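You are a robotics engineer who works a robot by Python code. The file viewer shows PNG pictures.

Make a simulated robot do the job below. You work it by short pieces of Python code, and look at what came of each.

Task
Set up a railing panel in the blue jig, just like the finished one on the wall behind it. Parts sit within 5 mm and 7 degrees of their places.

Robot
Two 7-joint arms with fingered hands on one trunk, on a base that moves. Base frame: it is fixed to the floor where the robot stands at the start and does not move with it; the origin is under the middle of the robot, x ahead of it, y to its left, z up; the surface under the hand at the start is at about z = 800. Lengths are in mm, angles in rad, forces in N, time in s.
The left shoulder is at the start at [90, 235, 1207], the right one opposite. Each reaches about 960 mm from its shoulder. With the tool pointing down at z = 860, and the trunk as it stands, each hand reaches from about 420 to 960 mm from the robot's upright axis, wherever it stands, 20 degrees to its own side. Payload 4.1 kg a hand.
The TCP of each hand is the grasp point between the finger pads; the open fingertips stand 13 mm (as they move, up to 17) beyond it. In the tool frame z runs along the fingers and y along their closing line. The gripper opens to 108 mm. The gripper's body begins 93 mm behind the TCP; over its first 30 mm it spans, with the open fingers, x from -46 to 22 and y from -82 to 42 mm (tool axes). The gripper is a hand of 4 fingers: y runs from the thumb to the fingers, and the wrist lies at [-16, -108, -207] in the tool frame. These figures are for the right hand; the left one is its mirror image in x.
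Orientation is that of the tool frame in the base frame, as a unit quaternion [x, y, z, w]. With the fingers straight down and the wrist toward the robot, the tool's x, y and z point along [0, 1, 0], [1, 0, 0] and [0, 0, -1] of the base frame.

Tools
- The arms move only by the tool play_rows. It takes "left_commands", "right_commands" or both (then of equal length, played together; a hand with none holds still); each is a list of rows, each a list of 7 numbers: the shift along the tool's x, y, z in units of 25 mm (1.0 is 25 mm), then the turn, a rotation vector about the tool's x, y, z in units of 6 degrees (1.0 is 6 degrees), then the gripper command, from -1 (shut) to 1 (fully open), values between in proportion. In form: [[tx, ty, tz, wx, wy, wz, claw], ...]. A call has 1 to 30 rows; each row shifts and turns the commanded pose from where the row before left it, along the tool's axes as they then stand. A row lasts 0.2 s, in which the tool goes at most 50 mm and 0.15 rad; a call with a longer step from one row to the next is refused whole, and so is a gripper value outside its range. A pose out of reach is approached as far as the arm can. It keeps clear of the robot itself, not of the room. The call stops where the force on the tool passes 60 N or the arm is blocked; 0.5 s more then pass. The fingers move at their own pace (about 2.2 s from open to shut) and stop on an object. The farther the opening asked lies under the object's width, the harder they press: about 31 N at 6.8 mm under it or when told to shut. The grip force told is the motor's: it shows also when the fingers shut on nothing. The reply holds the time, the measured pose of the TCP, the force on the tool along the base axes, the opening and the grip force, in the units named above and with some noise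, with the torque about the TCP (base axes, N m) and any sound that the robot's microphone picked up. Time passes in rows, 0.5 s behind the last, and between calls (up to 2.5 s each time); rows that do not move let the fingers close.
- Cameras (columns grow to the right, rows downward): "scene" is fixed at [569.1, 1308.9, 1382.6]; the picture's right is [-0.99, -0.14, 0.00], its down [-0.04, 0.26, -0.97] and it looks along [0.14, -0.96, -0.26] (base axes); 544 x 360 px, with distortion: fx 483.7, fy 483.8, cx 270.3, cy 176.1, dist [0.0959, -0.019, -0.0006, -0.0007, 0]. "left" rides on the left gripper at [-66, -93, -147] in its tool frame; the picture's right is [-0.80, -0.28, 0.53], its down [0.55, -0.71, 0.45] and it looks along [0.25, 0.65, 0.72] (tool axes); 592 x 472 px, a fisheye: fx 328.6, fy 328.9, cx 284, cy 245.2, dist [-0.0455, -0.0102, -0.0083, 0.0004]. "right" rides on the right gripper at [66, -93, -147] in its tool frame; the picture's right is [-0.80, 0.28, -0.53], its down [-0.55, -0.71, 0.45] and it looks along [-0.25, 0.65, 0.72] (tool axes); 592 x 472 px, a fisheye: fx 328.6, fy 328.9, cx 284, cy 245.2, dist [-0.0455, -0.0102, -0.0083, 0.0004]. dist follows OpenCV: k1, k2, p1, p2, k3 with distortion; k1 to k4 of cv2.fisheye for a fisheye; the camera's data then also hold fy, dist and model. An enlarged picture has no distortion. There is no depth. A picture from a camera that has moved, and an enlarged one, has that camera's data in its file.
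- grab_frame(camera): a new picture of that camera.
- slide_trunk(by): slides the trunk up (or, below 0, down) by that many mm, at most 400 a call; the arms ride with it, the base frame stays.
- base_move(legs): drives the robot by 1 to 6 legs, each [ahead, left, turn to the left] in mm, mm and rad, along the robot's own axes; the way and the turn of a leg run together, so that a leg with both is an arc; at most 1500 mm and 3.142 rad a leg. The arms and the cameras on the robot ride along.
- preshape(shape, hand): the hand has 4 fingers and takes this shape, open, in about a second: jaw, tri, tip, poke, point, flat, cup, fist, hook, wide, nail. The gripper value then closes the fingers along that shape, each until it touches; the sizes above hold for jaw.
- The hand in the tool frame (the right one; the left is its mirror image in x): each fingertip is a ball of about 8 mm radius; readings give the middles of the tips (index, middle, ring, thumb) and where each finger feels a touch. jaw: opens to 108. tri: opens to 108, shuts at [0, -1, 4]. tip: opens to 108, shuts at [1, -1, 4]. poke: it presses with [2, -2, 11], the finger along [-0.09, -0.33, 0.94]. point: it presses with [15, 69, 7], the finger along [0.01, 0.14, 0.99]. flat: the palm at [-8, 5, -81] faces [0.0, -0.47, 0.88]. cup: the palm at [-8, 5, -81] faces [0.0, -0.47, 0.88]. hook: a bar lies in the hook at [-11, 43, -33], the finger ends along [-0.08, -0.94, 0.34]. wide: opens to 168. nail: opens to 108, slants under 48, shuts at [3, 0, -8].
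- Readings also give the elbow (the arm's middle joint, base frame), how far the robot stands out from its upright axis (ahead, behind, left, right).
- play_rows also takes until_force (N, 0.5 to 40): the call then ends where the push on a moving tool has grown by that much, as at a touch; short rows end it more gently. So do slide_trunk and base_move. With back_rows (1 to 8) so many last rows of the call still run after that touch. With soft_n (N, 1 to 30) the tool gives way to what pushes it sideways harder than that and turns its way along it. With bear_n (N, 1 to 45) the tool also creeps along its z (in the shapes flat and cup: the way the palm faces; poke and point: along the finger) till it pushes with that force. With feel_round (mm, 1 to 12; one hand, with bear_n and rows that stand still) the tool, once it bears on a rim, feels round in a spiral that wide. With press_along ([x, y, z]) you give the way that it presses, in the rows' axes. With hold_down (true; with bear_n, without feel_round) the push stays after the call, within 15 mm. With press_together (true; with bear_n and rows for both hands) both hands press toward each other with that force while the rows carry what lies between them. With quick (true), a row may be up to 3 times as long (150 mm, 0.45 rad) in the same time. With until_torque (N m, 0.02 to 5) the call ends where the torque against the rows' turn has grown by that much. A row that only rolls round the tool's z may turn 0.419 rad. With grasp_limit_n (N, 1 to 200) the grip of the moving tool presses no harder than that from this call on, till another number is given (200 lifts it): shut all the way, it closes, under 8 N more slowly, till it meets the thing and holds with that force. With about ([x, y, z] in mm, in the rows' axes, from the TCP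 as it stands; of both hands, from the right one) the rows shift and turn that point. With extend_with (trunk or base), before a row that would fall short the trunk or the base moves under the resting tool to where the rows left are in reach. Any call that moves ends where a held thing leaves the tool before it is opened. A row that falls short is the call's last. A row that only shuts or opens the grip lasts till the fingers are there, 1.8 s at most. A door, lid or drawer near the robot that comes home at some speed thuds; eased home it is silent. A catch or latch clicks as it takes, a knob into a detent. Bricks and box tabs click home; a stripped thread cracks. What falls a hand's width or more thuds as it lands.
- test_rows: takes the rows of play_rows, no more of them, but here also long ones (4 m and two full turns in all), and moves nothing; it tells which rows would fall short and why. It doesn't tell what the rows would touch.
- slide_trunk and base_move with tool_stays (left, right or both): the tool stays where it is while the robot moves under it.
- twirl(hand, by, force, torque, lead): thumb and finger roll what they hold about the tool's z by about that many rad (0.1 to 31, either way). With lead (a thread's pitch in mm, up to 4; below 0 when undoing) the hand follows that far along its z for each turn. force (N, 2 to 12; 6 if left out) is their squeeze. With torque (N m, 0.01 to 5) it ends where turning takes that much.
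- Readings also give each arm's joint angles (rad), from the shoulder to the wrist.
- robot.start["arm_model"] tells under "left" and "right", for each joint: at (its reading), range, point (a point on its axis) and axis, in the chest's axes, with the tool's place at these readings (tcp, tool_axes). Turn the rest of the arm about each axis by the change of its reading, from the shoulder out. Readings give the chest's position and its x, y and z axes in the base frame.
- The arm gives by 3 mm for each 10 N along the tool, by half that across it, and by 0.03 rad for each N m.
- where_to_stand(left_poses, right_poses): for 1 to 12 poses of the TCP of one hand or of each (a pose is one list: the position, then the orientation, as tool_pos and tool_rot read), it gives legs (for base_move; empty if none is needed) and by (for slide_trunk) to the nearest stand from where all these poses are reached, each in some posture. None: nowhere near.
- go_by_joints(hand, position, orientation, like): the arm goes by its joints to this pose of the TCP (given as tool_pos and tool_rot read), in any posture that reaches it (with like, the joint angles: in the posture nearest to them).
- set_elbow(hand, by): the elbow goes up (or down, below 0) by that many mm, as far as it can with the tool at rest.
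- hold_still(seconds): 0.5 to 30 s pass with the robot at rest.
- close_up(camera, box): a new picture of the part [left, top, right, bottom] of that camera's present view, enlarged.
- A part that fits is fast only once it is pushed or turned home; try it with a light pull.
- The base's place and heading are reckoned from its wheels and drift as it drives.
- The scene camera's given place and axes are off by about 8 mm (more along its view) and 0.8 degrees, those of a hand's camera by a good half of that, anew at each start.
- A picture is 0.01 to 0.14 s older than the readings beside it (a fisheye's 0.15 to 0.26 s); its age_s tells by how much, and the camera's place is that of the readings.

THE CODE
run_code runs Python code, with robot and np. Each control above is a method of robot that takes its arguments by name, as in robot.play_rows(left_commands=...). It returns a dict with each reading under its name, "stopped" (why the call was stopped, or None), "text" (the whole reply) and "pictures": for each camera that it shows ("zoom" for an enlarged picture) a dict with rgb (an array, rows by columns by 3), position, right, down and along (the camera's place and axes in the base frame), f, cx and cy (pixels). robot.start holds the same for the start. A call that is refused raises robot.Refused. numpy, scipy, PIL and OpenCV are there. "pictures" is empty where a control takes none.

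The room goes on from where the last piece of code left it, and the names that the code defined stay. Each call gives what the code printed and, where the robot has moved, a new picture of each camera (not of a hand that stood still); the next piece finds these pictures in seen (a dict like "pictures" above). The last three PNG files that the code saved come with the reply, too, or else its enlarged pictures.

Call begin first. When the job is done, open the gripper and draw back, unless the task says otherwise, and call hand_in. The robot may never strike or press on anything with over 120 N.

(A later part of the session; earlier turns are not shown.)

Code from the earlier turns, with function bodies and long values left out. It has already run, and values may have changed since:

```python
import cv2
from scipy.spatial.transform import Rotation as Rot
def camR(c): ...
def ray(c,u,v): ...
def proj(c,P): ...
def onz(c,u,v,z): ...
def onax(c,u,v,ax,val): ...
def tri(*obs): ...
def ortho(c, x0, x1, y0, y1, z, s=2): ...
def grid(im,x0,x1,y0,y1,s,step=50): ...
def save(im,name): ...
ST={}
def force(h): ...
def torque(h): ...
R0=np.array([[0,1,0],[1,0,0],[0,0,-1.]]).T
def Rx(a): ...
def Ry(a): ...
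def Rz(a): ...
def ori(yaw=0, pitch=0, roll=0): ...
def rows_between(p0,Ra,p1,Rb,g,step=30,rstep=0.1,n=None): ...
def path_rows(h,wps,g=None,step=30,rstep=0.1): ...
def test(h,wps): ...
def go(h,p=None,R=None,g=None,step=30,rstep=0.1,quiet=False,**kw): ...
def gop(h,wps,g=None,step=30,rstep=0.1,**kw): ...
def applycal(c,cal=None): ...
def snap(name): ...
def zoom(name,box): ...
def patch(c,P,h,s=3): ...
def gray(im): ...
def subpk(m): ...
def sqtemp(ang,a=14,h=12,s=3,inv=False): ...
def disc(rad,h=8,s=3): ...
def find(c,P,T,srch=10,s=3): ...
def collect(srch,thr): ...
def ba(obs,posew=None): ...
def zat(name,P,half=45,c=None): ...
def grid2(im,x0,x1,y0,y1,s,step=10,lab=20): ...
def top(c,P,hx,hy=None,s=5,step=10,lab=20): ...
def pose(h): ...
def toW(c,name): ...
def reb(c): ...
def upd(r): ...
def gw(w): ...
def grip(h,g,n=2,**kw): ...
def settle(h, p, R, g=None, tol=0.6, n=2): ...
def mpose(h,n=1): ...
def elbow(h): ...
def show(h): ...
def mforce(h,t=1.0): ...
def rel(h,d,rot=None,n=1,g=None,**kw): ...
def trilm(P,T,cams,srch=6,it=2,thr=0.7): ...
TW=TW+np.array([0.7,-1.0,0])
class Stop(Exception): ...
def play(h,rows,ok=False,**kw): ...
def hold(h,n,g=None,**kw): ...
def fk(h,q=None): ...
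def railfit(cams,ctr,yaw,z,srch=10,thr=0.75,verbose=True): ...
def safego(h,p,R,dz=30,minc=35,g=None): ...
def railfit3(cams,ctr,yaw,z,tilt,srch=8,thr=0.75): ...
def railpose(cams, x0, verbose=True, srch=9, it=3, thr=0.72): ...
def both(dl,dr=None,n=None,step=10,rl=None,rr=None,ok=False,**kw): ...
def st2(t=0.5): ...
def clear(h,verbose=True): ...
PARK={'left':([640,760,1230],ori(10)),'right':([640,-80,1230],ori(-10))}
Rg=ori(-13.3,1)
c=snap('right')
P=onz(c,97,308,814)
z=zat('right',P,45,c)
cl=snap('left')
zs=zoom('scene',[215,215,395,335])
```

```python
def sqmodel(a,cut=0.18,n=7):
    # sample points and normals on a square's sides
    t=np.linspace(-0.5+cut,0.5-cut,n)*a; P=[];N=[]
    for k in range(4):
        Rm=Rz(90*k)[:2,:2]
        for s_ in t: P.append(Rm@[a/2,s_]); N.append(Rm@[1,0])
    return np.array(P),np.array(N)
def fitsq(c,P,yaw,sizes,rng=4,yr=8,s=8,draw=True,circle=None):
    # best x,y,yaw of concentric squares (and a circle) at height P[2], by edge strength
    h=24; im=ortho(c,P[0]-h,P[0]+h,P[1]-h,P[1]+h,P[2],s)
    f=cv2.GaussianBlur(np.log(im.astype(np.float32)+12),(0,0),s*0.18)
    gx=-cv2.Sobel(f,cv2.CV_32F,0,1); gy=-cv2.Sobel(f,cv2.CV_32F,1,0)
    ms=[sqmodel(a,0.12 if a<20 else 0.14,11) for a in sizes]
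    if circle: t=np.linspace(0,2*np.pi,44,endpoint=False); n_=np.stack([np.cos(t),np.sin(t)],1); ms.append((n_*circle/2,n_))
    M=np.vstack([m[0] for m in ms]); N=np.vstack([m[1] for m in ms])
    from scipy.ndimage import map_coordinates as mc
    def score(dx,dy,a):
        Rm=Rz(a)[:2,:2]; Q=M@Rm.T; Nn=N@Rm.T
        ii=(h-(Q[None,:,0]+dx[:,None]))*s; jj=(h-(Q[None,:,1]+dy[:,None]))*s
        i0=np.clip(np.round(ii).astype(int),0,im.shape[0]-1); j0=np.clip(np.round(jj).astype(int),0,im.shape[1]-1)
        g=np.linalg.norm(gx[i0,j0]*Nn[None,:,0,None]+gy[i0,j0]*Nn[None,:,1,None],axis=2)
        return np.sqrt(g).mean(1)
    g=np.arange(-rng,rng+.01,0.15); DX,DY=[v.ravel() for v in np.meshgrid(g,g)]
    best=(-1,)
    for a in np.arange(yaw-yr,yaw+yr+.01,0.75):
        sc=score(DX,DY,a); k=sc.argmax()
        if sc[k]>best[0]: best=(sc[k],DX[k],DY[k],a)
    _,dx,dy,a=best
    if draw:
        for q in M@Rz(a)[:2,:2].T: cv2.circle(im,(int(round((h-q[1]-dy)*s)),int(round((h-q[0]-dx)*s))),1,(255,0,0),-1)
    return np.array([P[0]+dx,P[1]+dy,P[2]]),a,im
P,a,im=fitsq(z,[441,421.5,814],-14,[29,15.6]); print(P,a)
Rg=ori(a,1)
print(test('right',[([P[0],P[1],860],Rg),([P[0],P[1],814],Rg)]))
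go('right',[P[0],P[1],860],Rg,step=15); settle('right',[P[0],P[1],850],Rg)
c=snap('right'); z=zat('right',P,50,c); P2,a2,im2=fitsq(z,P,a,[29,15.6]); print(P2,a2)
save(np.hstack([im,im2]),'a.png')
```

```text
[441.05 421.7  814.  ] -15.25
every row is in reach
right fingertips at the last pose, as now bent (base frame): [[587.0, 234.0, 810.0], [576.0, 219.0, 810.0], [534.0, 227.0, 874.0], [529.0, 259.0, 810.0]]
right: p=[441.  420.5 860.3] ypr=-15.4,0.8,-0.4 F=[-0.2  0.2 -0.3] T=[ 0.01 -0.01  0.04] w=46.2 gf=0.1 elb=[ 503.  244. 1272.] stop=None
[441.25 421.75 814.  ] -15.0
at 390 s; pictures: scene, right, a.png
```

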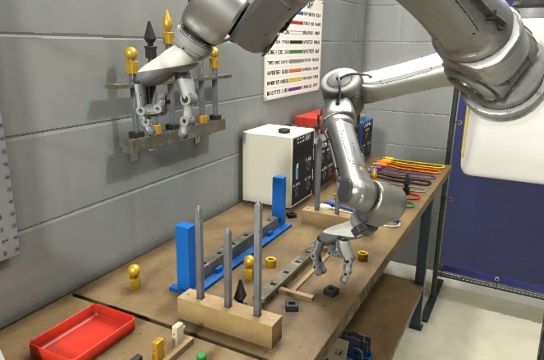

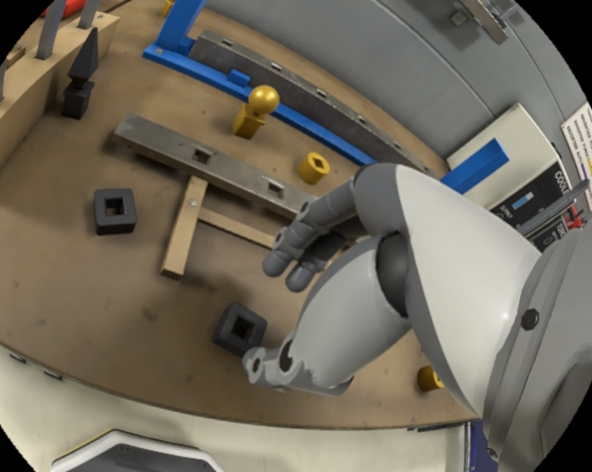

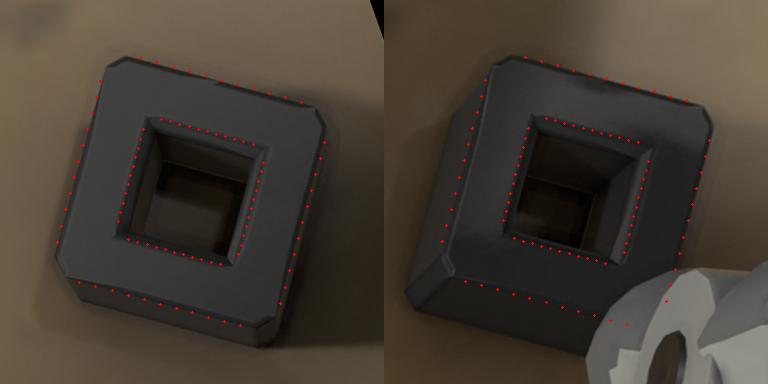

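```python
def toolpt(h,c,u,v,zt):
    # pixel -> point in the tool frame on the plane tool z = zt
    p,R=pose(h); o,d=ray(c,u,v); o=R.T@(o-p); d=R.T@d; return o+d*(zt-o[2])/d[2]
Rg=ori(-14.6,1); Pg=np.array([441.5,421.6,815.])
go('right',Pg,Rg,step=7); settle('right',Pg,Rg); show('right')
hold('right',5,-1,grasp_limit_n=8); show('right'); print(ST.get('right_touch'),ST['right_fingertips'])
zg=pose('right')[0][2]
rel('right',[0,0,40],n=5); F=mforce('right'); show('right'); print(F,ST.get('right_touch'))
p,R=pose('right'); c=snap('right'); Pc=p+[0,0,814-zg]; z=zat('right',Pc,50,c)
P2,a2,im2=fitsq(z,Pc,-14.6,[27.8,15.6]); print(P2-p,a2, R.T@(P2-p))
save(np.hstack([cv2.resize(im2,(592,592)),z['rgb']]),'a.png')
```

```text
right: p=[441.7 422.1 815.8] ypr=-14.9,0.7,-0.2 F=[ 0.1 -1.2 -0.9] T=[ 0.03 -0.01 -0.02] w=46.2 gf=0.0 elb=[ 493.  224. 1223.] stop=None
right: p=[441.3 421.3 816.7] ypr=-14.9,1.3,-0.3 F=[-0.5 -0.7 -0.5] T=[ 0.01 -0.01 -0.03] w=46.2 gf=0.0 elb=[ 490.  226. 1223.] stop=None
right: p=[441.4 421.3 816.9] ypr=-14.9,1.4,-0.3 F=[ 0.1 -0.4  0.8] T=[-0.   -0.02  0.01] w=23.6 gf=7.7 elb=[ 490.  226. 1223.] stop=None
[[8.5, 13.1, 3.7], [-8.9, 13.5, 4.5], None, [-0.6, -16.6, 3.2]] [[9.0, 18.7, 3.8], [-9.1, 17.8, 4.9], [-27.3, -5.9, -69.1], [-1.4, -21.3, 3.5]]
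right: p=[442.2 422.9 855.7] ypr=-14.8,1.3,-0.2 F=[ 0.   0.2 -1.1] T=[-0.03 -0.01 -0.02] w=24.5 gf=8.0 elb=[ 501.  226. 1250.] stop=None
[ 0.09 -0.21 -0.77] [[9.6, 12.8, 4.0], [-8.7, 12.2, 4.1], None, [-0.8, -15.9, 3.5]]
[-1.15 -0.4  -2.9 ] -18.1 [-0.67 -1.08  2.88]
at 399 s; pictures: scene, right, a.png
```

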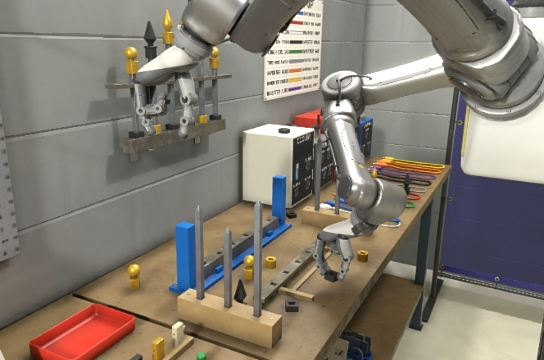

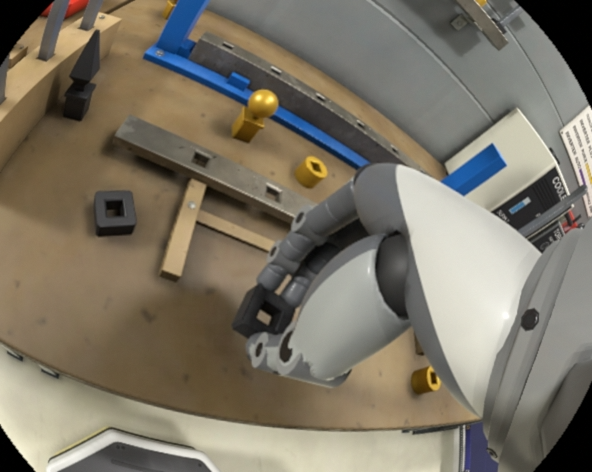

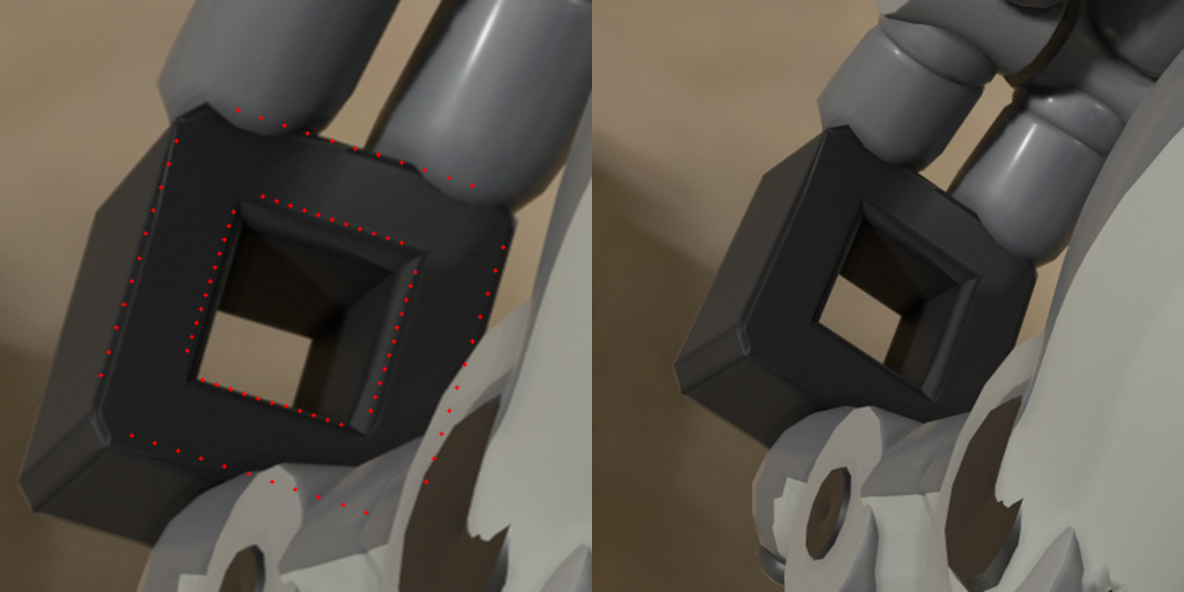

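```python
HX=750.5; HYY=[513.2-70*i for i in range(6)]
off=np.array([-0.9,-1.4,0]); Rp=ori(0.7,1.3)
def tgt(h,i,off,Rp,z): 
    o=Rp@off; return np.array([HX-o[0],HYY[i]-o[1],z])
wp=[([500,430,930],ori(-8,1)),(tgt('right',0,off,Rp,930)+[-60,-10,0],Rp)]
print(test('right',wp+[(tgt('right',0,off,Rp,858),Rp)]))
gop('right',wp,step=20); clear('right')
go('right',tgt('right',0,off,Rp,895),Rp,step=12); settle('right',tgt('right',0,off,Rp,895),Rp); clear('right')
c=snap('right'); ims=[]
for i in (0,):
    z=zat('right',[HX,HYY[i],841.5],40,c); P,a,im=fitsq(z,[HX,HYY[i],841.5],0,[15.9],yr=1.5); print(i,P,a); ims.append(im)
z=zat('right',[HX,HYY[2],841.5],30,c); P,a,im=fitsq(z,[HX,HYY[2],841.5],0,[15.9],yr=1.5); print(P,a); ims.append(im)
save(np.hstack(ims),'a.png')
```

```text
every row is in reach
right fingertips at the last pose, as now bent (base frame): [[900.0, 231.0, 854.0], [893.0, 214.0, 854.0], [865.0, 204.0, 929.0], [857.0, 235.0, 854.0]]
right: p=[691.1 504.1 927.1] ypr=0.7,1.3,0.1 F=[-0.  -0.5 -0.7] T=[ 0.    0.   -0.01] w=24.9 gf=8.3 elb=[ 520.  210. 1313.] stop=None
   clear right [(72, 'palm', 'postL'), (76, 'cam', 'L2'), (78, 'cam', 'L1')]
right: p=[752.8 514.3 896.5] ypr=0.7,1.4,-0.0 F=[ 0.7  0.8 -0.3] T=[0.02 0.02 0.03] w=24.9 gf=8.3 elb=[ 501.  236. 1270.] stop=None
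   clear right [(23, 'palm', 'postL'), (54, 'cam', 'L1'), (79, 'cam', 'postL')]
0 [752.8  509.35 841.5 ] 0.0
[752.5 371.3 841.5] -0.75
at 406 s; pictures: scene, right, a.png
```

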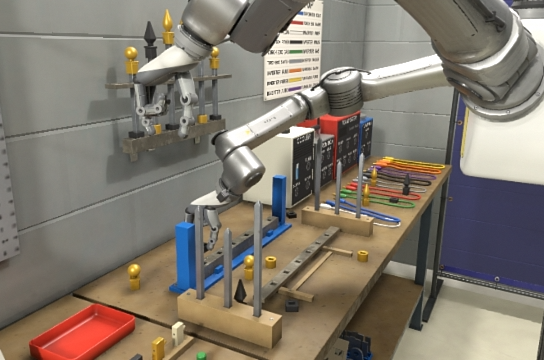

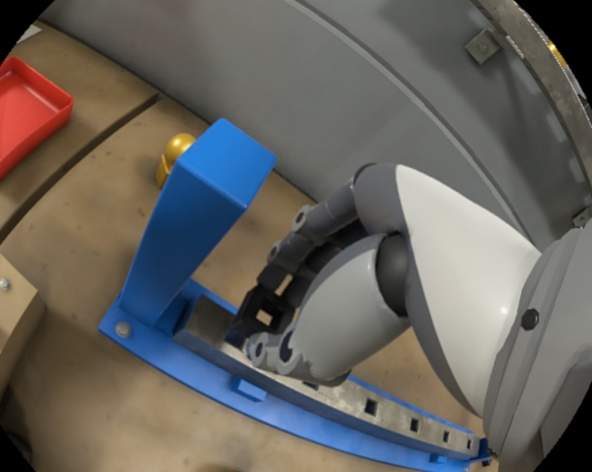

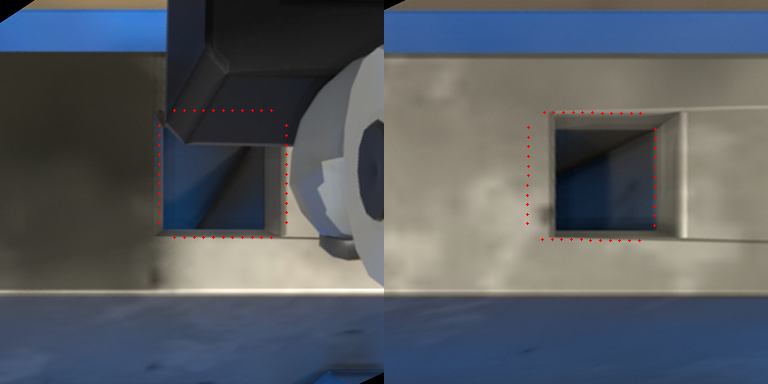

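```python
def touchdown(h,zmin,thr=1.2,dz=1.5,xy=None,verbose=False):
    F0=mforce(h,1.0)
    while pose(h)[0][2]>zmin:
        p=pose(h)[0]; d=np.array([0,0,-dz])
        if xy is not None: d[:2]=np.clip((np.array(xy)-p[:2])*0.5,-0.7,0.7)
        rel(h,d); F=mforce(h,0.5)-F0
        if verbose: print('  ',pose(h)[0].round(1),F.round(1))
        if F[2]>thr: return True
    return False
Ht=np.array([752.0,510.0]); xy=Ht-(Rp@off)[:2]
go('right',[*xy,866],Rp,step=6); settle('right',[*xy,866],Rp,n=3); show('right'); clear('right')
print(touchdown('right',852,xy=xy,verbose=True))
p,R=pose('right'); c=snap('right'); z=zat('right',p,45,c)
```

```text
right: p=[752.2 510.5 864.9] ypr=0.7,1.3,0.1 F=[ 0.8  0.3 -0.7] T=[-0.03  0.04  0.01] w=24.9 gf=7.2 elb=[ 488.  233. 1226.] stop=None
right: p=[755.2 508.9 867. ] ypr=0.7,1.5,-0.1 F=[ 0.9 -0.1 -0.6] T=[-0.01  0.01 -0.02] w=23.4 gf=8.0 elb=[ 492.  230. 1225.] stop=None
   clear right [(15, 'palm', 'postL'), (58, 'cam', 'L1'), (59, 'cam', 'postL')]
   [753.8 509.5 865.9] [ 0.2  0.3 -0.3]
   [753.4 511.4 863.7] [0.1 0.  0.3]
   [754.6 509.8 862.7] [-0.2  0.5  0. ]
   [753.6 511.7 861.1] [ 0.3 -0.  -0.4]
   [752.9 511.  860.1] [0.1 0.4 1.7]
True
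at 420 s; pictures: scene, right, 604_zoom.png
```

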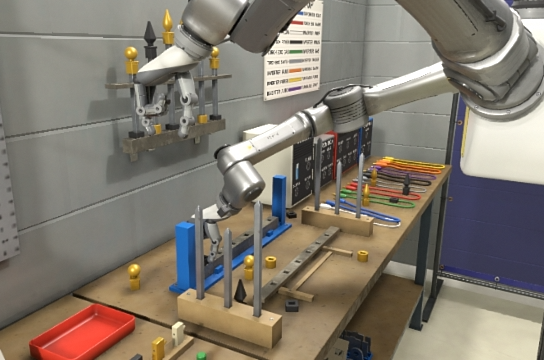

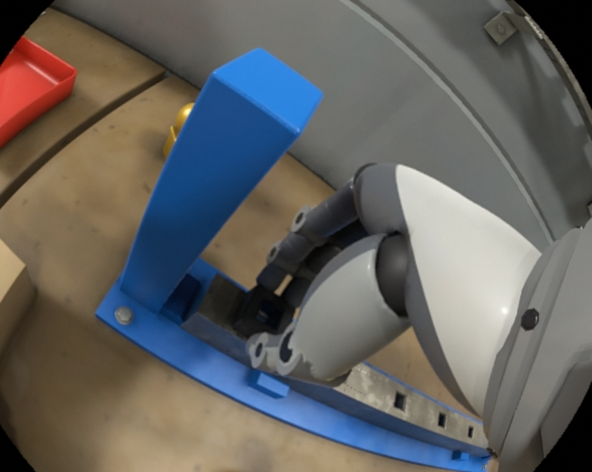

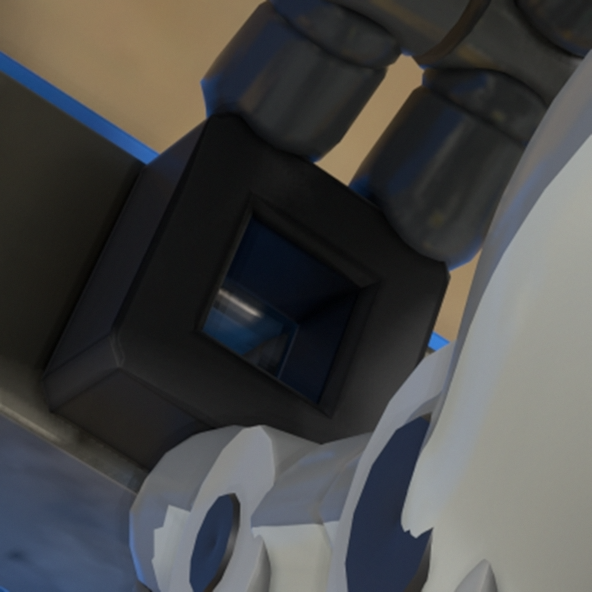

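```python
hold('right',3,gw(42),ok=True); rel('right',[0,0,40],n=4)
go('right',[790,450,990],ori(0,-5),step=20); upd(robot.hold_still(seconds=0.5)); clear('right')
c=snap('right'); print(c['position'])
z=zat('right',[751,505,850],28,c)
def bright(im,g=0.6): return (255*(im/255.)**g).astype(np.uint8)
save(bright(np.hstack([top(z,[751,510,857.3],24,40,10,5,10),top(z,[751,510,843.3],24,40,10,5,10)])),'a.png')
```

```text
right: p=[790.1 450.1 989.6] ypr=0.2,-4.9,0.2 F=[-0.1  0.3 -0.2] T=[-0.03 -0.    0.  ] w=40.5 gf=0.1 elb=[ 524.  157. 1300.] stop=None
   clear right [(134, 'palm', 'postL'), (150, 'cam', 'L1'), (162, 'cam', 'postL')]
[ 712.33  512.39 1149.49]
at 425 s; pictures: scene, right, a.png
```

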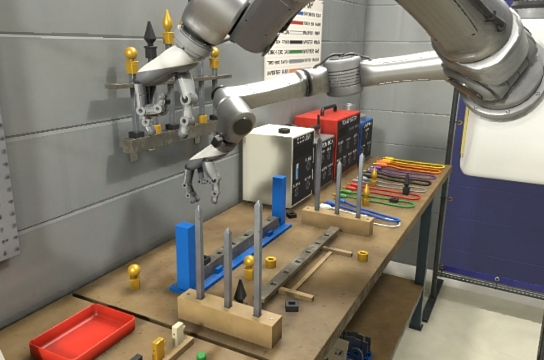

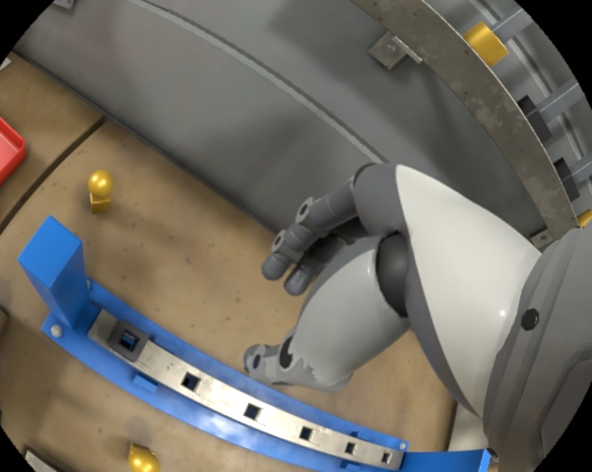

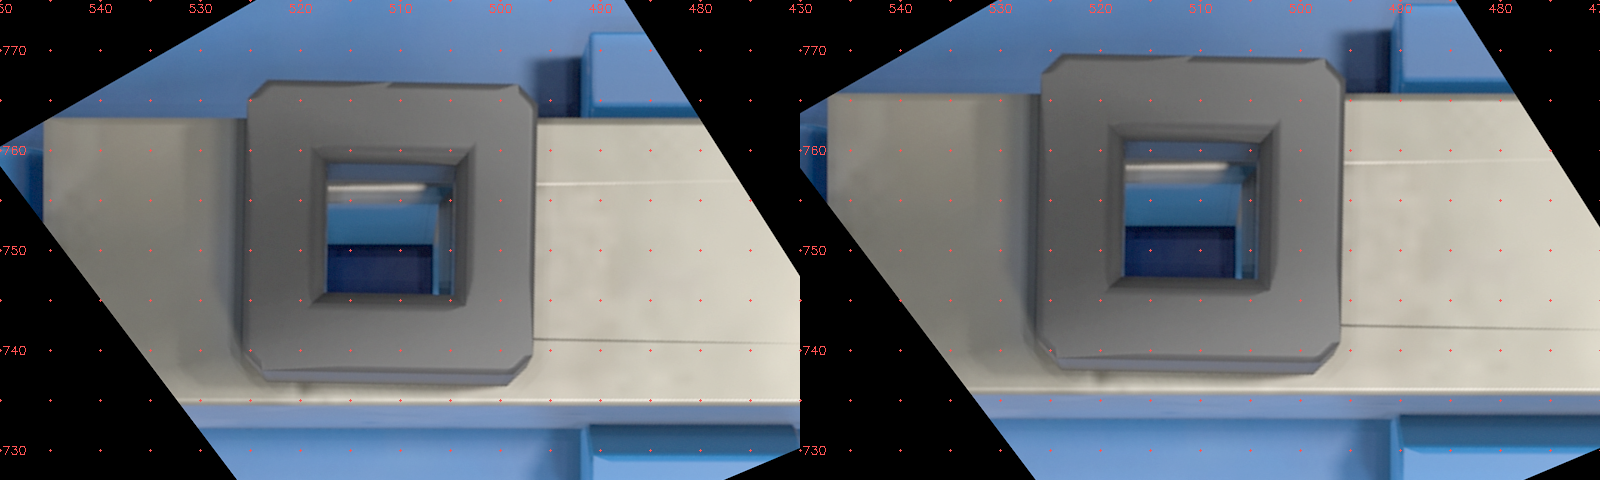

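```python
def meas(h,P,yaw,sizes,half=30,circle=None,rng=5,yr=3):
    c=snap(h); z=zat(h,P,half,c); Q,a,im=fitsq(z,P,yaw,sizes,rng=rng,yr=yr,circle=circle); return Q,a,im,z
P0=np.array([752.3,511,857.3]); ims=[]; T=[]
def one(tag):
    upd(robot.hold_still(seconds=0.5)); Q,a,im,z=meas('right',P0,-1,[28.2,15.7]); ims.append(cv2.resize(bright(im),(256,256))); T.append((z,Q)); print(tag,pose('right')[0].round(1),Q.round(1),a,'cam',z['position'].round(0))
one('same')
for d in([0,-3,0],[0,6,0],[3,-3,0]):
    rel('right',d); one('jig')
upd(robot.set_elbow(hand='right',by=40)); one('elbow')
for p,R in [([740,480,930],ori(0)),([730,500,900],ori(0)),([700,450,930],ori(25)),([720,470,930],ori(-25)),([650,420,950],ori(0,10)),([790,400,950],ori(20,-10))]:
    go('right',p,R,step=15,quiet=True); print(clear('right',False),end=' '); one(str(p))
ims.append(ims[0]*0)
save(np.vstack([np.hstack(ims[:6]),np.hstack(ims[6:12])]),'a.png')
```

```text
same [790.1 450.  989.2] [752.4 511.2 857.3] -0.25 cam [ 712.  512. 1149.]
jig [788.6 447.2 990.2] [752.6 510.5 857.3] -1.0 cam [ 713.  509. 1147.]
jig [789.4 453.2 988.8] [752.7 510.8 857.3] -0.25 cam [ 714.  514. 1148.]
jig [794.6 448.9 989.4] [751.6 509.8 857.3] -1.0 cam [ 716.  511. 1148.]
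elbow [794.7 448.9 989.6] [751.5 509.6 857.3] -1.0 cam [ 716.  511. 1148.]
70 [740, 480, 930] [738.9 481.4 929.8] [754.  511.1 857.3] -1.0 cam [ 649.  544. 1082.]
42 [730, 500, 900] [729.1 498.5 899.8] [754.  509.4 857.3] -1.0 cam [ 642.  561. 1051.]
110 [700, 450, 930] [701.6 448.6 930. ] [751.6 510.8 857.3] -0.25 cam [ 591.  466. 1080.]
63 [720, 470, 930] [717.8 471.3 929.3] [752.2 510.5 857.3] -0.25 cam [ 663.  567. 1082.]
147 [650, 420, 950] [651.6 420.5 948.9] [751.3 511.  857.3] 0.5 cam [ 535.  483. 1083.]
152 [790, 400, 950] [792.4 399.5 952.6] [750.8 510.5 857.3] -1.0 cam [ 710.  437. 1117.]
at 444 s; pictures: scene, right, a.png
```

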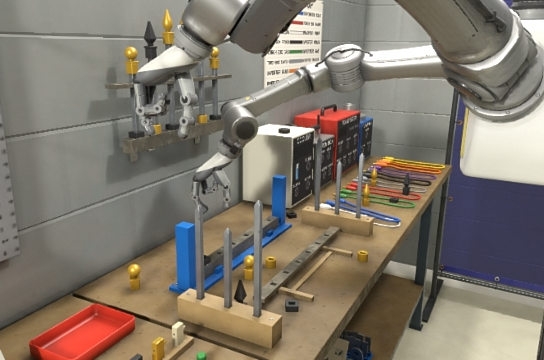

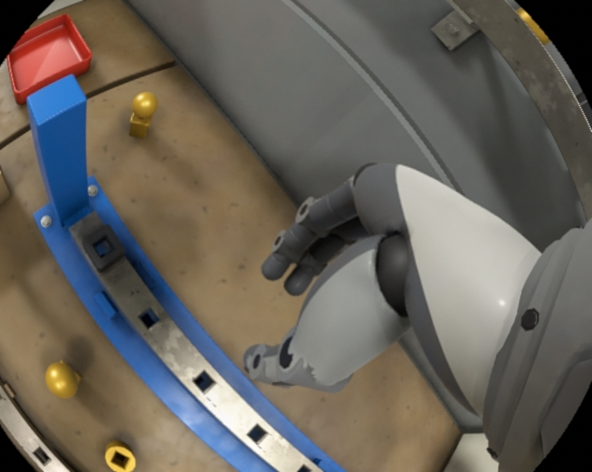

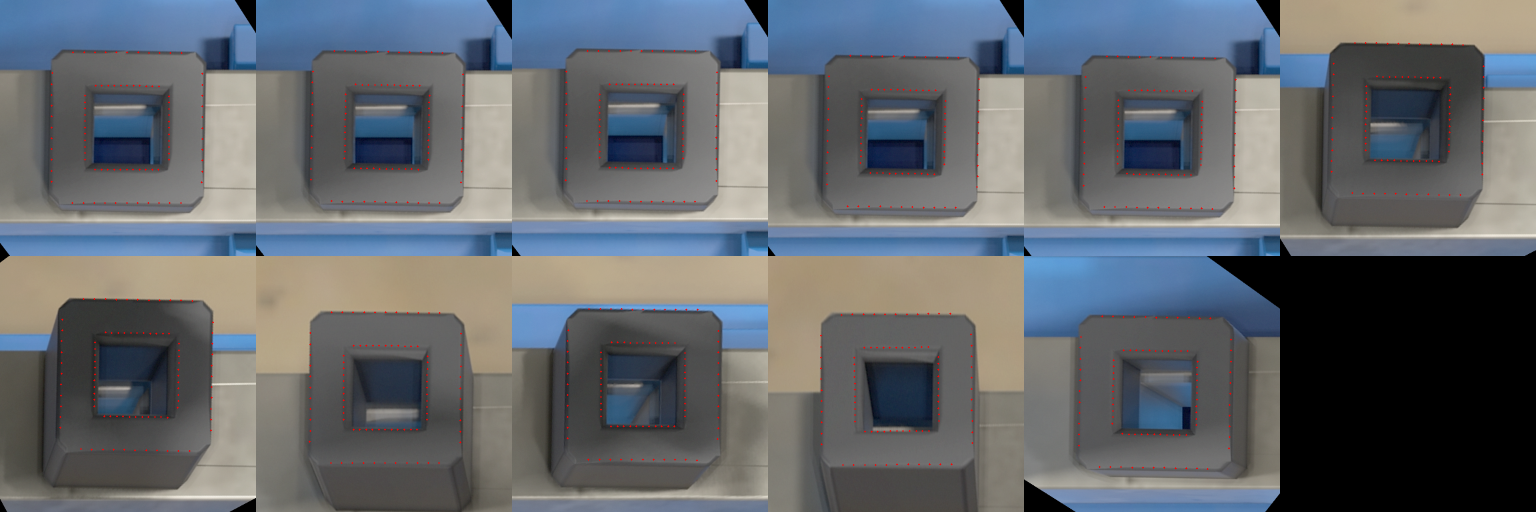

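```python
ZR=843.3
def inhand(h,zt,yaw,sizes,circle=None):
    p,R=pose(h); c=snap(h); Pc=p+R@np.array([0,-1.5,zt]); z=zat(h,Pc,45,c)
    P2,a2,im=fitsq(z,Pc,yaw,sizes,circle=circle,rng=5,yr=9); o=R.T@(P2-p); print('in hand',o.round(1),'yaw',a2,'hand yaw',round(yawof(R),1)); return o,a2-yawof(R),cv2.resize(bright(im),(450,450))
def yawof(R): return Rot.from_matrix(R@R0.T).as_euler('ZYX',degrees=True)[0]
def pick_collar(h,P,yaw,gold,hz=850,pitch=1,roll=0):
    sizes,circ=([15.7],28.6) if gold else ([28.0,15.7],None)
    zt=821.5 if gold else 814
    Rg=ori(yaw,pitch,roll)
    go(h,[P[0],P[1],hz+10],Rg,g=gw(46),step=15,quiet=True); upd(robot.hold_still(seconds=0.5)); clear(h)
    Q,a,im,z=meas(h,np.array([P[0],P[1],zt]),yaw,sizes,45,circ,rng=5,yr=5); print('hover',Q,a)
    return Q,a,cv2.resize(bright(im),(450,450))
def grab(h,Q,a,zg,zt,sizes,circ,lim=7,pitch=1,roll=0):
    Rg=ori(a,pitch,roll); Pg=np.array([Q[0],Q[1],zg])
    go(h,Pg,Rg,step=7,quiet=True); settle(h,Pg,Rg,n=1,tol=1.0); show(h)
    hold(h,5,-1,grasp_limit_n=lim); print(ST[h+'_width'],ST.get(h+'_touch')); z0=pose(h)[0][2]
    rel(h,[0,0,35],n=5); F=mforce(h); print('F',F.round(2),ST[h+'_width'],ST.get(h+'_touch'))
    o,da,im=inhand(h,z0-zt,a,sizes,circ); return o,da,z0-799.7,im
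go('right',[640,370,930],ori(17.5,1),step=20)
Q,a,im=pick_collar('right',[635.6,364.8],17.5,True)
save(im,'a.png')
```

```text
right: p=[635.4 370.6 928.4] ypr=17.3,1.1,-0.1 F=[-0.5 -0.6  0.4] T=[-0.01 -0.01  0.01] w=40.5 gf=0.1 elb=[ 532.   86. 1372.] stop=None
   clear right [(170, 'elbow', 'R1'), (187, 'elbow', 'R3'), (190, 'fore', 'R1')]
hover [636.45 365.8  821.5 ] 15.5
at 448 s; pictures: scene, right, a.png
```

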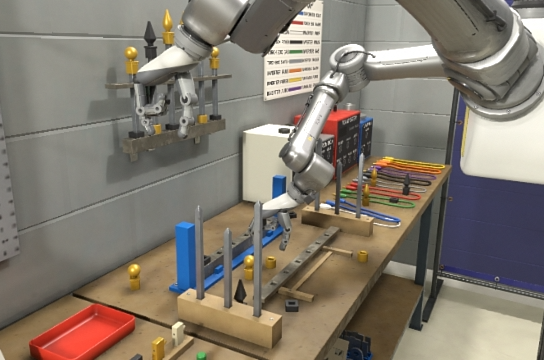

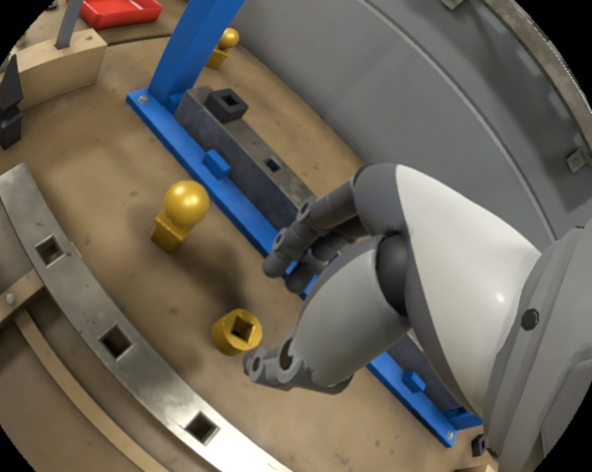

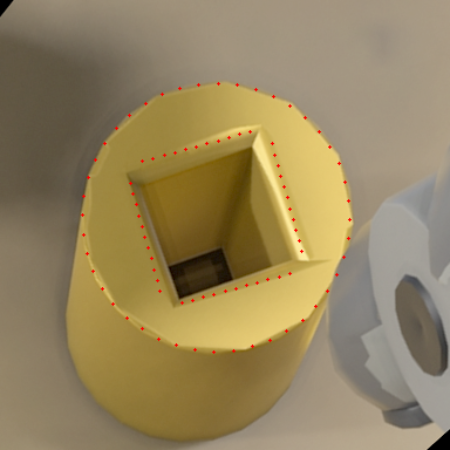

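```python
def edgeyaw(c,P,yaw,a=15.7,s=10):
    h=14; im=ortho(c,P[0]-h,P[0]+h,P[1]-h,P[1]+h,P[2],s)
    f=cv2.GaussianBlur(np.log(im.astype(np.float32).mean(2)+12),(0,0),2.0)
    gx=-cv2.Scharr(f,cv2.CV_32F,0,1); gy=-cv2.Scharr(f,cv2.CV_32F,1,0)
    g=np.arange(h,-h,-1/s)[:im.shape[0]]; X,Y=np.meshgrid(g,g,indexing='ij')
    for it in range(4):
        c_,s_=np.cos(np.radians(yaw)),np.sin(np.radians(yaw)); u=np.abs(c_*X+s_*Y); v=np.abs(-s_*X+c_*Y)
        m=(np.maximum(u,v)>a/2-2.2)&(np.maximum(u,v)<a/2+1.2)&(np.minimum(u,v)<a/2-3)
        d=(np.degrees(np.arctan2(gy,gx))-yaw+45)%90-45; w=np.hypot(gx,gy)*m*np.exp(-(d/8)**2)
        yaw=yaw+(w*d).sum()/w.sum()*1.3
    return round(float(yaw),1)
def meas(h,P,yaw,sizes,half=30,circle=None,rng=5,yr=3):
    c=snap(h); z=zat(h,P,half,c); Q,a,im=fitsq(z,P,yaw,sizes,rng=rng,yr=yr,circle=circle); return Q,edgeyaw(z,Q,a),im,z
def inhand(h,zt,yaw,sizes,circle=None):
    p,R=pose(h); c=snap(h); Pc=p+R@np.array([0,-1.5,zt]); z=zat(h,Pc,45,c)
    P2,a2,im=fitsq(z,Pc,yaw,sizes,circle=circle,rng=5,yr=9); a2=edgeyaw(z,P2,a2); o=R.T@(P2-p); print('in hand',o.round(1),'yaw',a2,'hand yaw',round(yawof(R),1)); return o,a2-yawof(R),cv2.resize(bright(im),(450,450))
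Q,a,im,z=meas('right',Q,18,[15.7],45,28.6); print(Q,a)
o,da,hz,im=grab('right',Q,a,817,821.5,[15.7],28.6,lim=6); print(o,da,hz)
save(im,'a.png')
```

```text
[636.4 365.9 821.5] 19.9
right: p=[638.1 365.4 815.5] ypr=20.0,1.2,-0.1 F=[0.  0.  0.3] T=[-0.01 -0.   -0.01] w=43.8 gf=0.1 elb=[ 525.   93. 1279.] stop=None
20.9 [[6.0, 13.3, 2.9], [-6.6, 11.5, 5.6], None, [-1.2, -15.1, 3.1]]
F [-0.23  0.08 -0.87] 21.5 [[7.2, 13.1, 3.8], [-5.9, 12.2, 4.7], None, [-1.5, -14.8, 3.0]]
in hand [-1.1  0.6 -5.2] yaw 20.5 hand yaw 20.0
[-1.13  0.59 -5.16] 0.47465467718838283 16.59999999999991
at 455 s; pictures: scene, right, a.png
```

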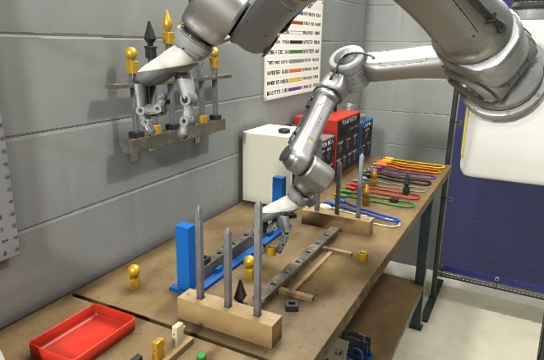

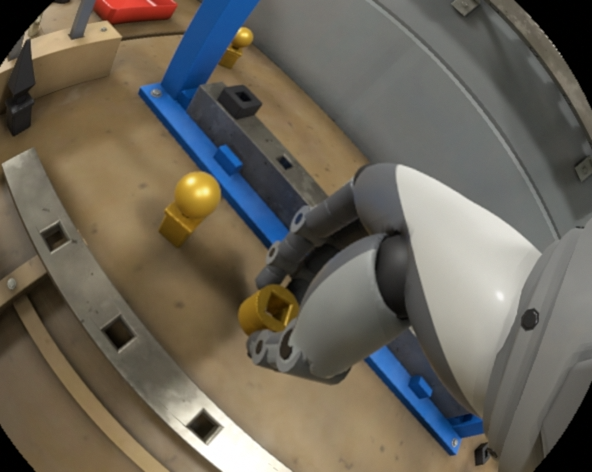

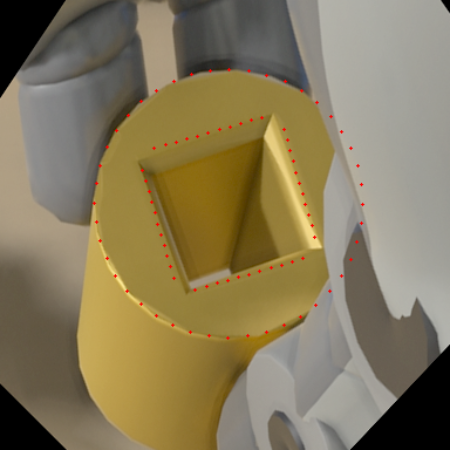

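```python
def place_collar(h,i,off,da,hz,pitch=1,roll=0,via=None):
    Rp=ori(-da,pitch,roll); o=Rp@np.array([off[0],off[1],0]); xy=np.array([HX-o[0],HYY[i]-o[1]]); zc=ZR+hz
    p=pose(h)[0]
    go(h,[p[0],p[1],max(p[2],915)],None,step=15,quiet=True)
    if via is not None: go(h,via,Rp,step=20,quiet=True)
    go(h,[xy[0]-40,xy[1],915],Rp,step=20,quiet=True); clear(h)
    go(h,[*xy,zc+25],Rp,step=10,quiet=True); 
    if clear(h)<5: raise Stop('near')
    go(h,[*xy,zc+6],Rp,step=5,quiet=True); settle(h,[*xy,zc+5],Rp,n=1,tol=1.2)
    ok=touchdown(h,zc-6,xy=xy,thr=1.0); print('touch',ok,'err',(pose(h)[0]-[*xy,zc]).round(1)); show(h)
    return xy
def release(h,w=42,up=40):
    hold(h,3,gw(w),ok=True); rel(h,[0,0,up],n=4)
def topview(h,i,zt,sizes,circ=None):
    sg=1 if h=='right' else -1
    go(h,[800,HYY[i]-64*sg,1000],ori(0,-5),step=20,quiet=True); upd(robot.hold_still(seconds=0.5)); clear(h)
    P=np.array([HX,HYY[i],zt]); Q,a,im,z=meas(h,P,0,sizes,26,circ,yr=6); print('collar',i,(Q-P).round(1),a)
    return bright(np.hstack([top(z,P,24,30,10,5,10),top(z,[HX,HYY[i],ZR],24,30,10,5,10)]))
xy=place_collar('right',1,[-0.5,0],da,hz)
release('right')
save(topview('right',1,ZR+21.8,[15.7],28.6),'a.png')
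```

```text
clear right [(101, 'palm', 'postL'), (125, 'cam', 'L1'), (132, 'cam', 'L2')]
   clear right [(81, 'palm', 'postL'), (89, 'cam', 'postL'), (121, 'cam', 'L1')]
touch True err [-1.3  0.2  1.4]
right: p=[749.2 443.9 861.3] ypr=-0.9,1.2,-0.1 F=[ 0.7 -0.6  1. ] T=[-0.02 -0.02  0.03] w=21.1 gf=6.0 elb=[ 517.  193. 1272.] stop=None
   clear right [(196, 'palm', 'postL'), (198, 'cam', 'postL'), (220, 'cam', 'L1')]
collar 1 [-1.5 -0.6  0. ] -0.6
at 473 s; pictures: scene, right, a.png
```

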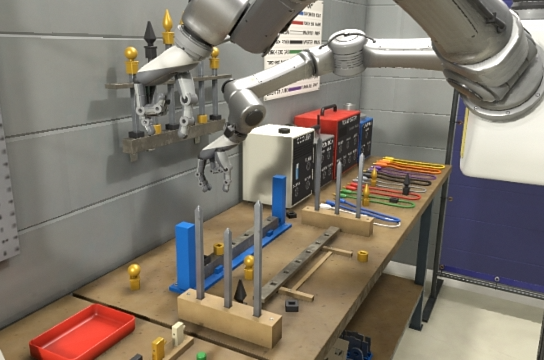

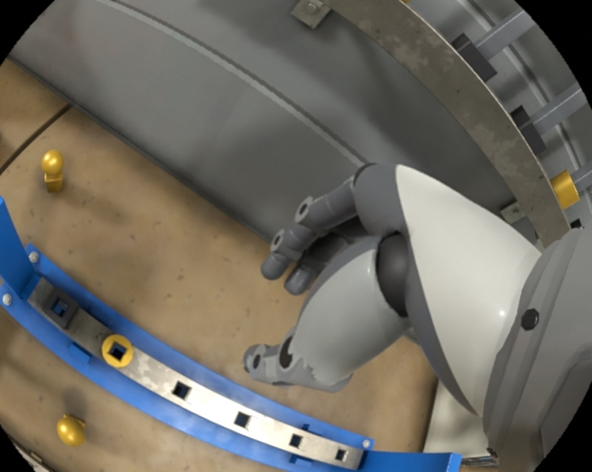

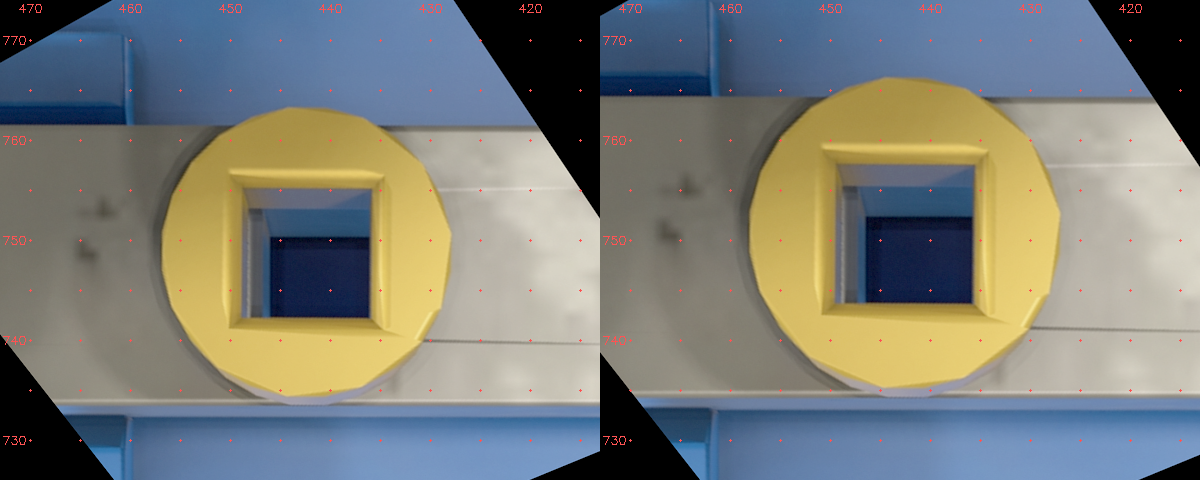

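```python
go('right',[700,300,1150],ori(0,-5),step=25)
r=upd(robot.base_move(legs=[[-80,0,0]])); print(r['stopped'],ST['robot x, y, heading']); show('right'); show('left')
def holecheck(h,idx):
    upd(robot.hold_still(seconds=0.5)); c=snap(h); D=[]
    for i in idx:
        P=np.array([HX,HYY[i],ZR-1.5]); sc,Q=find(c,P,sqtemp(0),7); print(' hole',i,round(sc,2),None if Q is None else (Q-P)[:2].round(1))
        if sc>0.8: D.append((Q-P)[:2])
    return np.mean(D,0)
for p in ([780,170,1100],[760,250,1080],[790,210,1060]):
    go('right',p,ori(-15,-10),step=20,quiet=True); print(holecheck('right',[2,3,4]))
print(test('right',[([600,100,1180],ori(0)),([509,11,1130],ori(0)),([509,11,1030],ori(0))]))
```

```text
right: p=[ 698.8  302.5 1149.4] ypr=-0.0,-5.2,0.0 F=[-1.  -0.4  0.4] T=[ 0.02  0.04 -0.03] w=41.3 gf=0.1 elb=[ 490.   -3. 1489.] stop=None
None [95.0, 317.2, -0.348]
right: p=[ 618.1  299.7 1150.7] ypr=-0.2,-5.2,0.0 F=[ 0.1 -1.2 -0.4] T=[-0.01  0.04 -0.03] w=41.4 gf=0.1 elb=[ 410.   -6. 1490.] stop=None
left: p=[ 561.9  760.1 1231. ] ypr=10.0,-0.0,0.2 F=[-0.1 -0.  -0.1] T=[ 0.05  0.01 -0.01] w=48.8 gf=0.0 elb=[ 153.  921. 1489.] stop=None
 hole 2 0.89 [ 0.6 -1.7]
 hole 3 0.93 [ 0.2 -1.2]
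 hole 4 0.98 [ 0.4 -1.4]
[ 0.41 -1.42]
 hole 2 0.89 [0.4 0. ]
 hole 3 0.95 [ 0.6 -0.5]
 hole 4 0.99 [ 0.4 -0.6]
[ 0.45 -0.38]
 hole 2 0.89 [-0.6 -1.4]
 hole 3 0.91 [-0.9 -0.8]
 hole 4 0.99 [-0.9 -1.5]
[-0.8  -1.27]
every row is in reach
right fingertips at the last pose, as now bent (base frame): [[513.0, -165.0, 1026.0], [508.0, -183.0, 1026.0], [468.0, -188.0, 1090.0], [455.0, -157.0, 1027.0]]
at 484 s; pictures: scene, right, left
```

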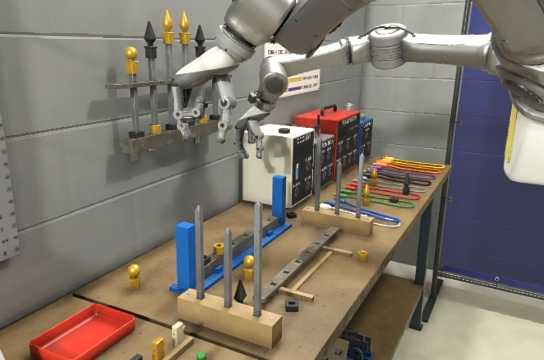

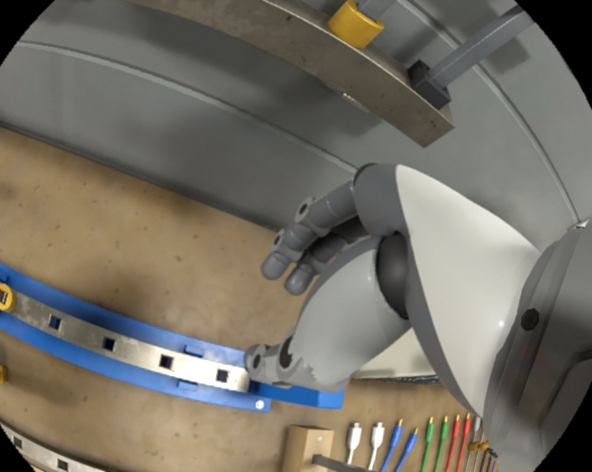

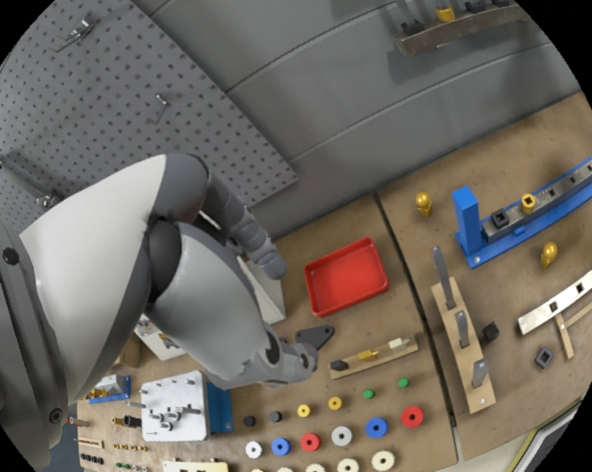

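```python
TW=TW+np.array([0,1.0,0])
gop('right',[([620,150,1160],ori(0)),([540,40,1160],ori(0))],step=25,g=gw(36))
upd(robot.hold_still(seconds=0.5)); c1=snap('right'); za=zat('right',[509.5,11,1050],50,c1)
go('right',[509.5,11,1095],ori(0),step=15); settle('right',[509.5,11,1095],ori(0),n=1)
c2=snap('right'); zb=zat('right',[509.5,11,1050],50,c2)
save(np.hstack([top(za,[509.5,11,1060.5],24,24,10,5,10),top(zb,[509.5,11,1060.5],24,24,10,5,10)]),'a.png'); save(np.hstack([za['rgb'],zb['rgb']]),'b.png')
```

```text
right: p=[ 538.7   41.6 1160.4] ypr=0.2,0.1,-0.1 F=[-0.  -0.2 -0.2] T=[0.03 0.   0.02] w=37.7 gf=0.1 elb=[ 225. -213. 1487.] stop=None
right: p=[ 510.3    9.7 1096.5] ypr=0.2,-0.0,0.0 F=[ 0.5 -0.3 -0.3] T=[-0.    0.03  0.04] w=37.7 gf=0.0 elb=[ 211. -230. 1465.] stop=None
at 491 s; pictures: scene, right, a.png, b.png
```

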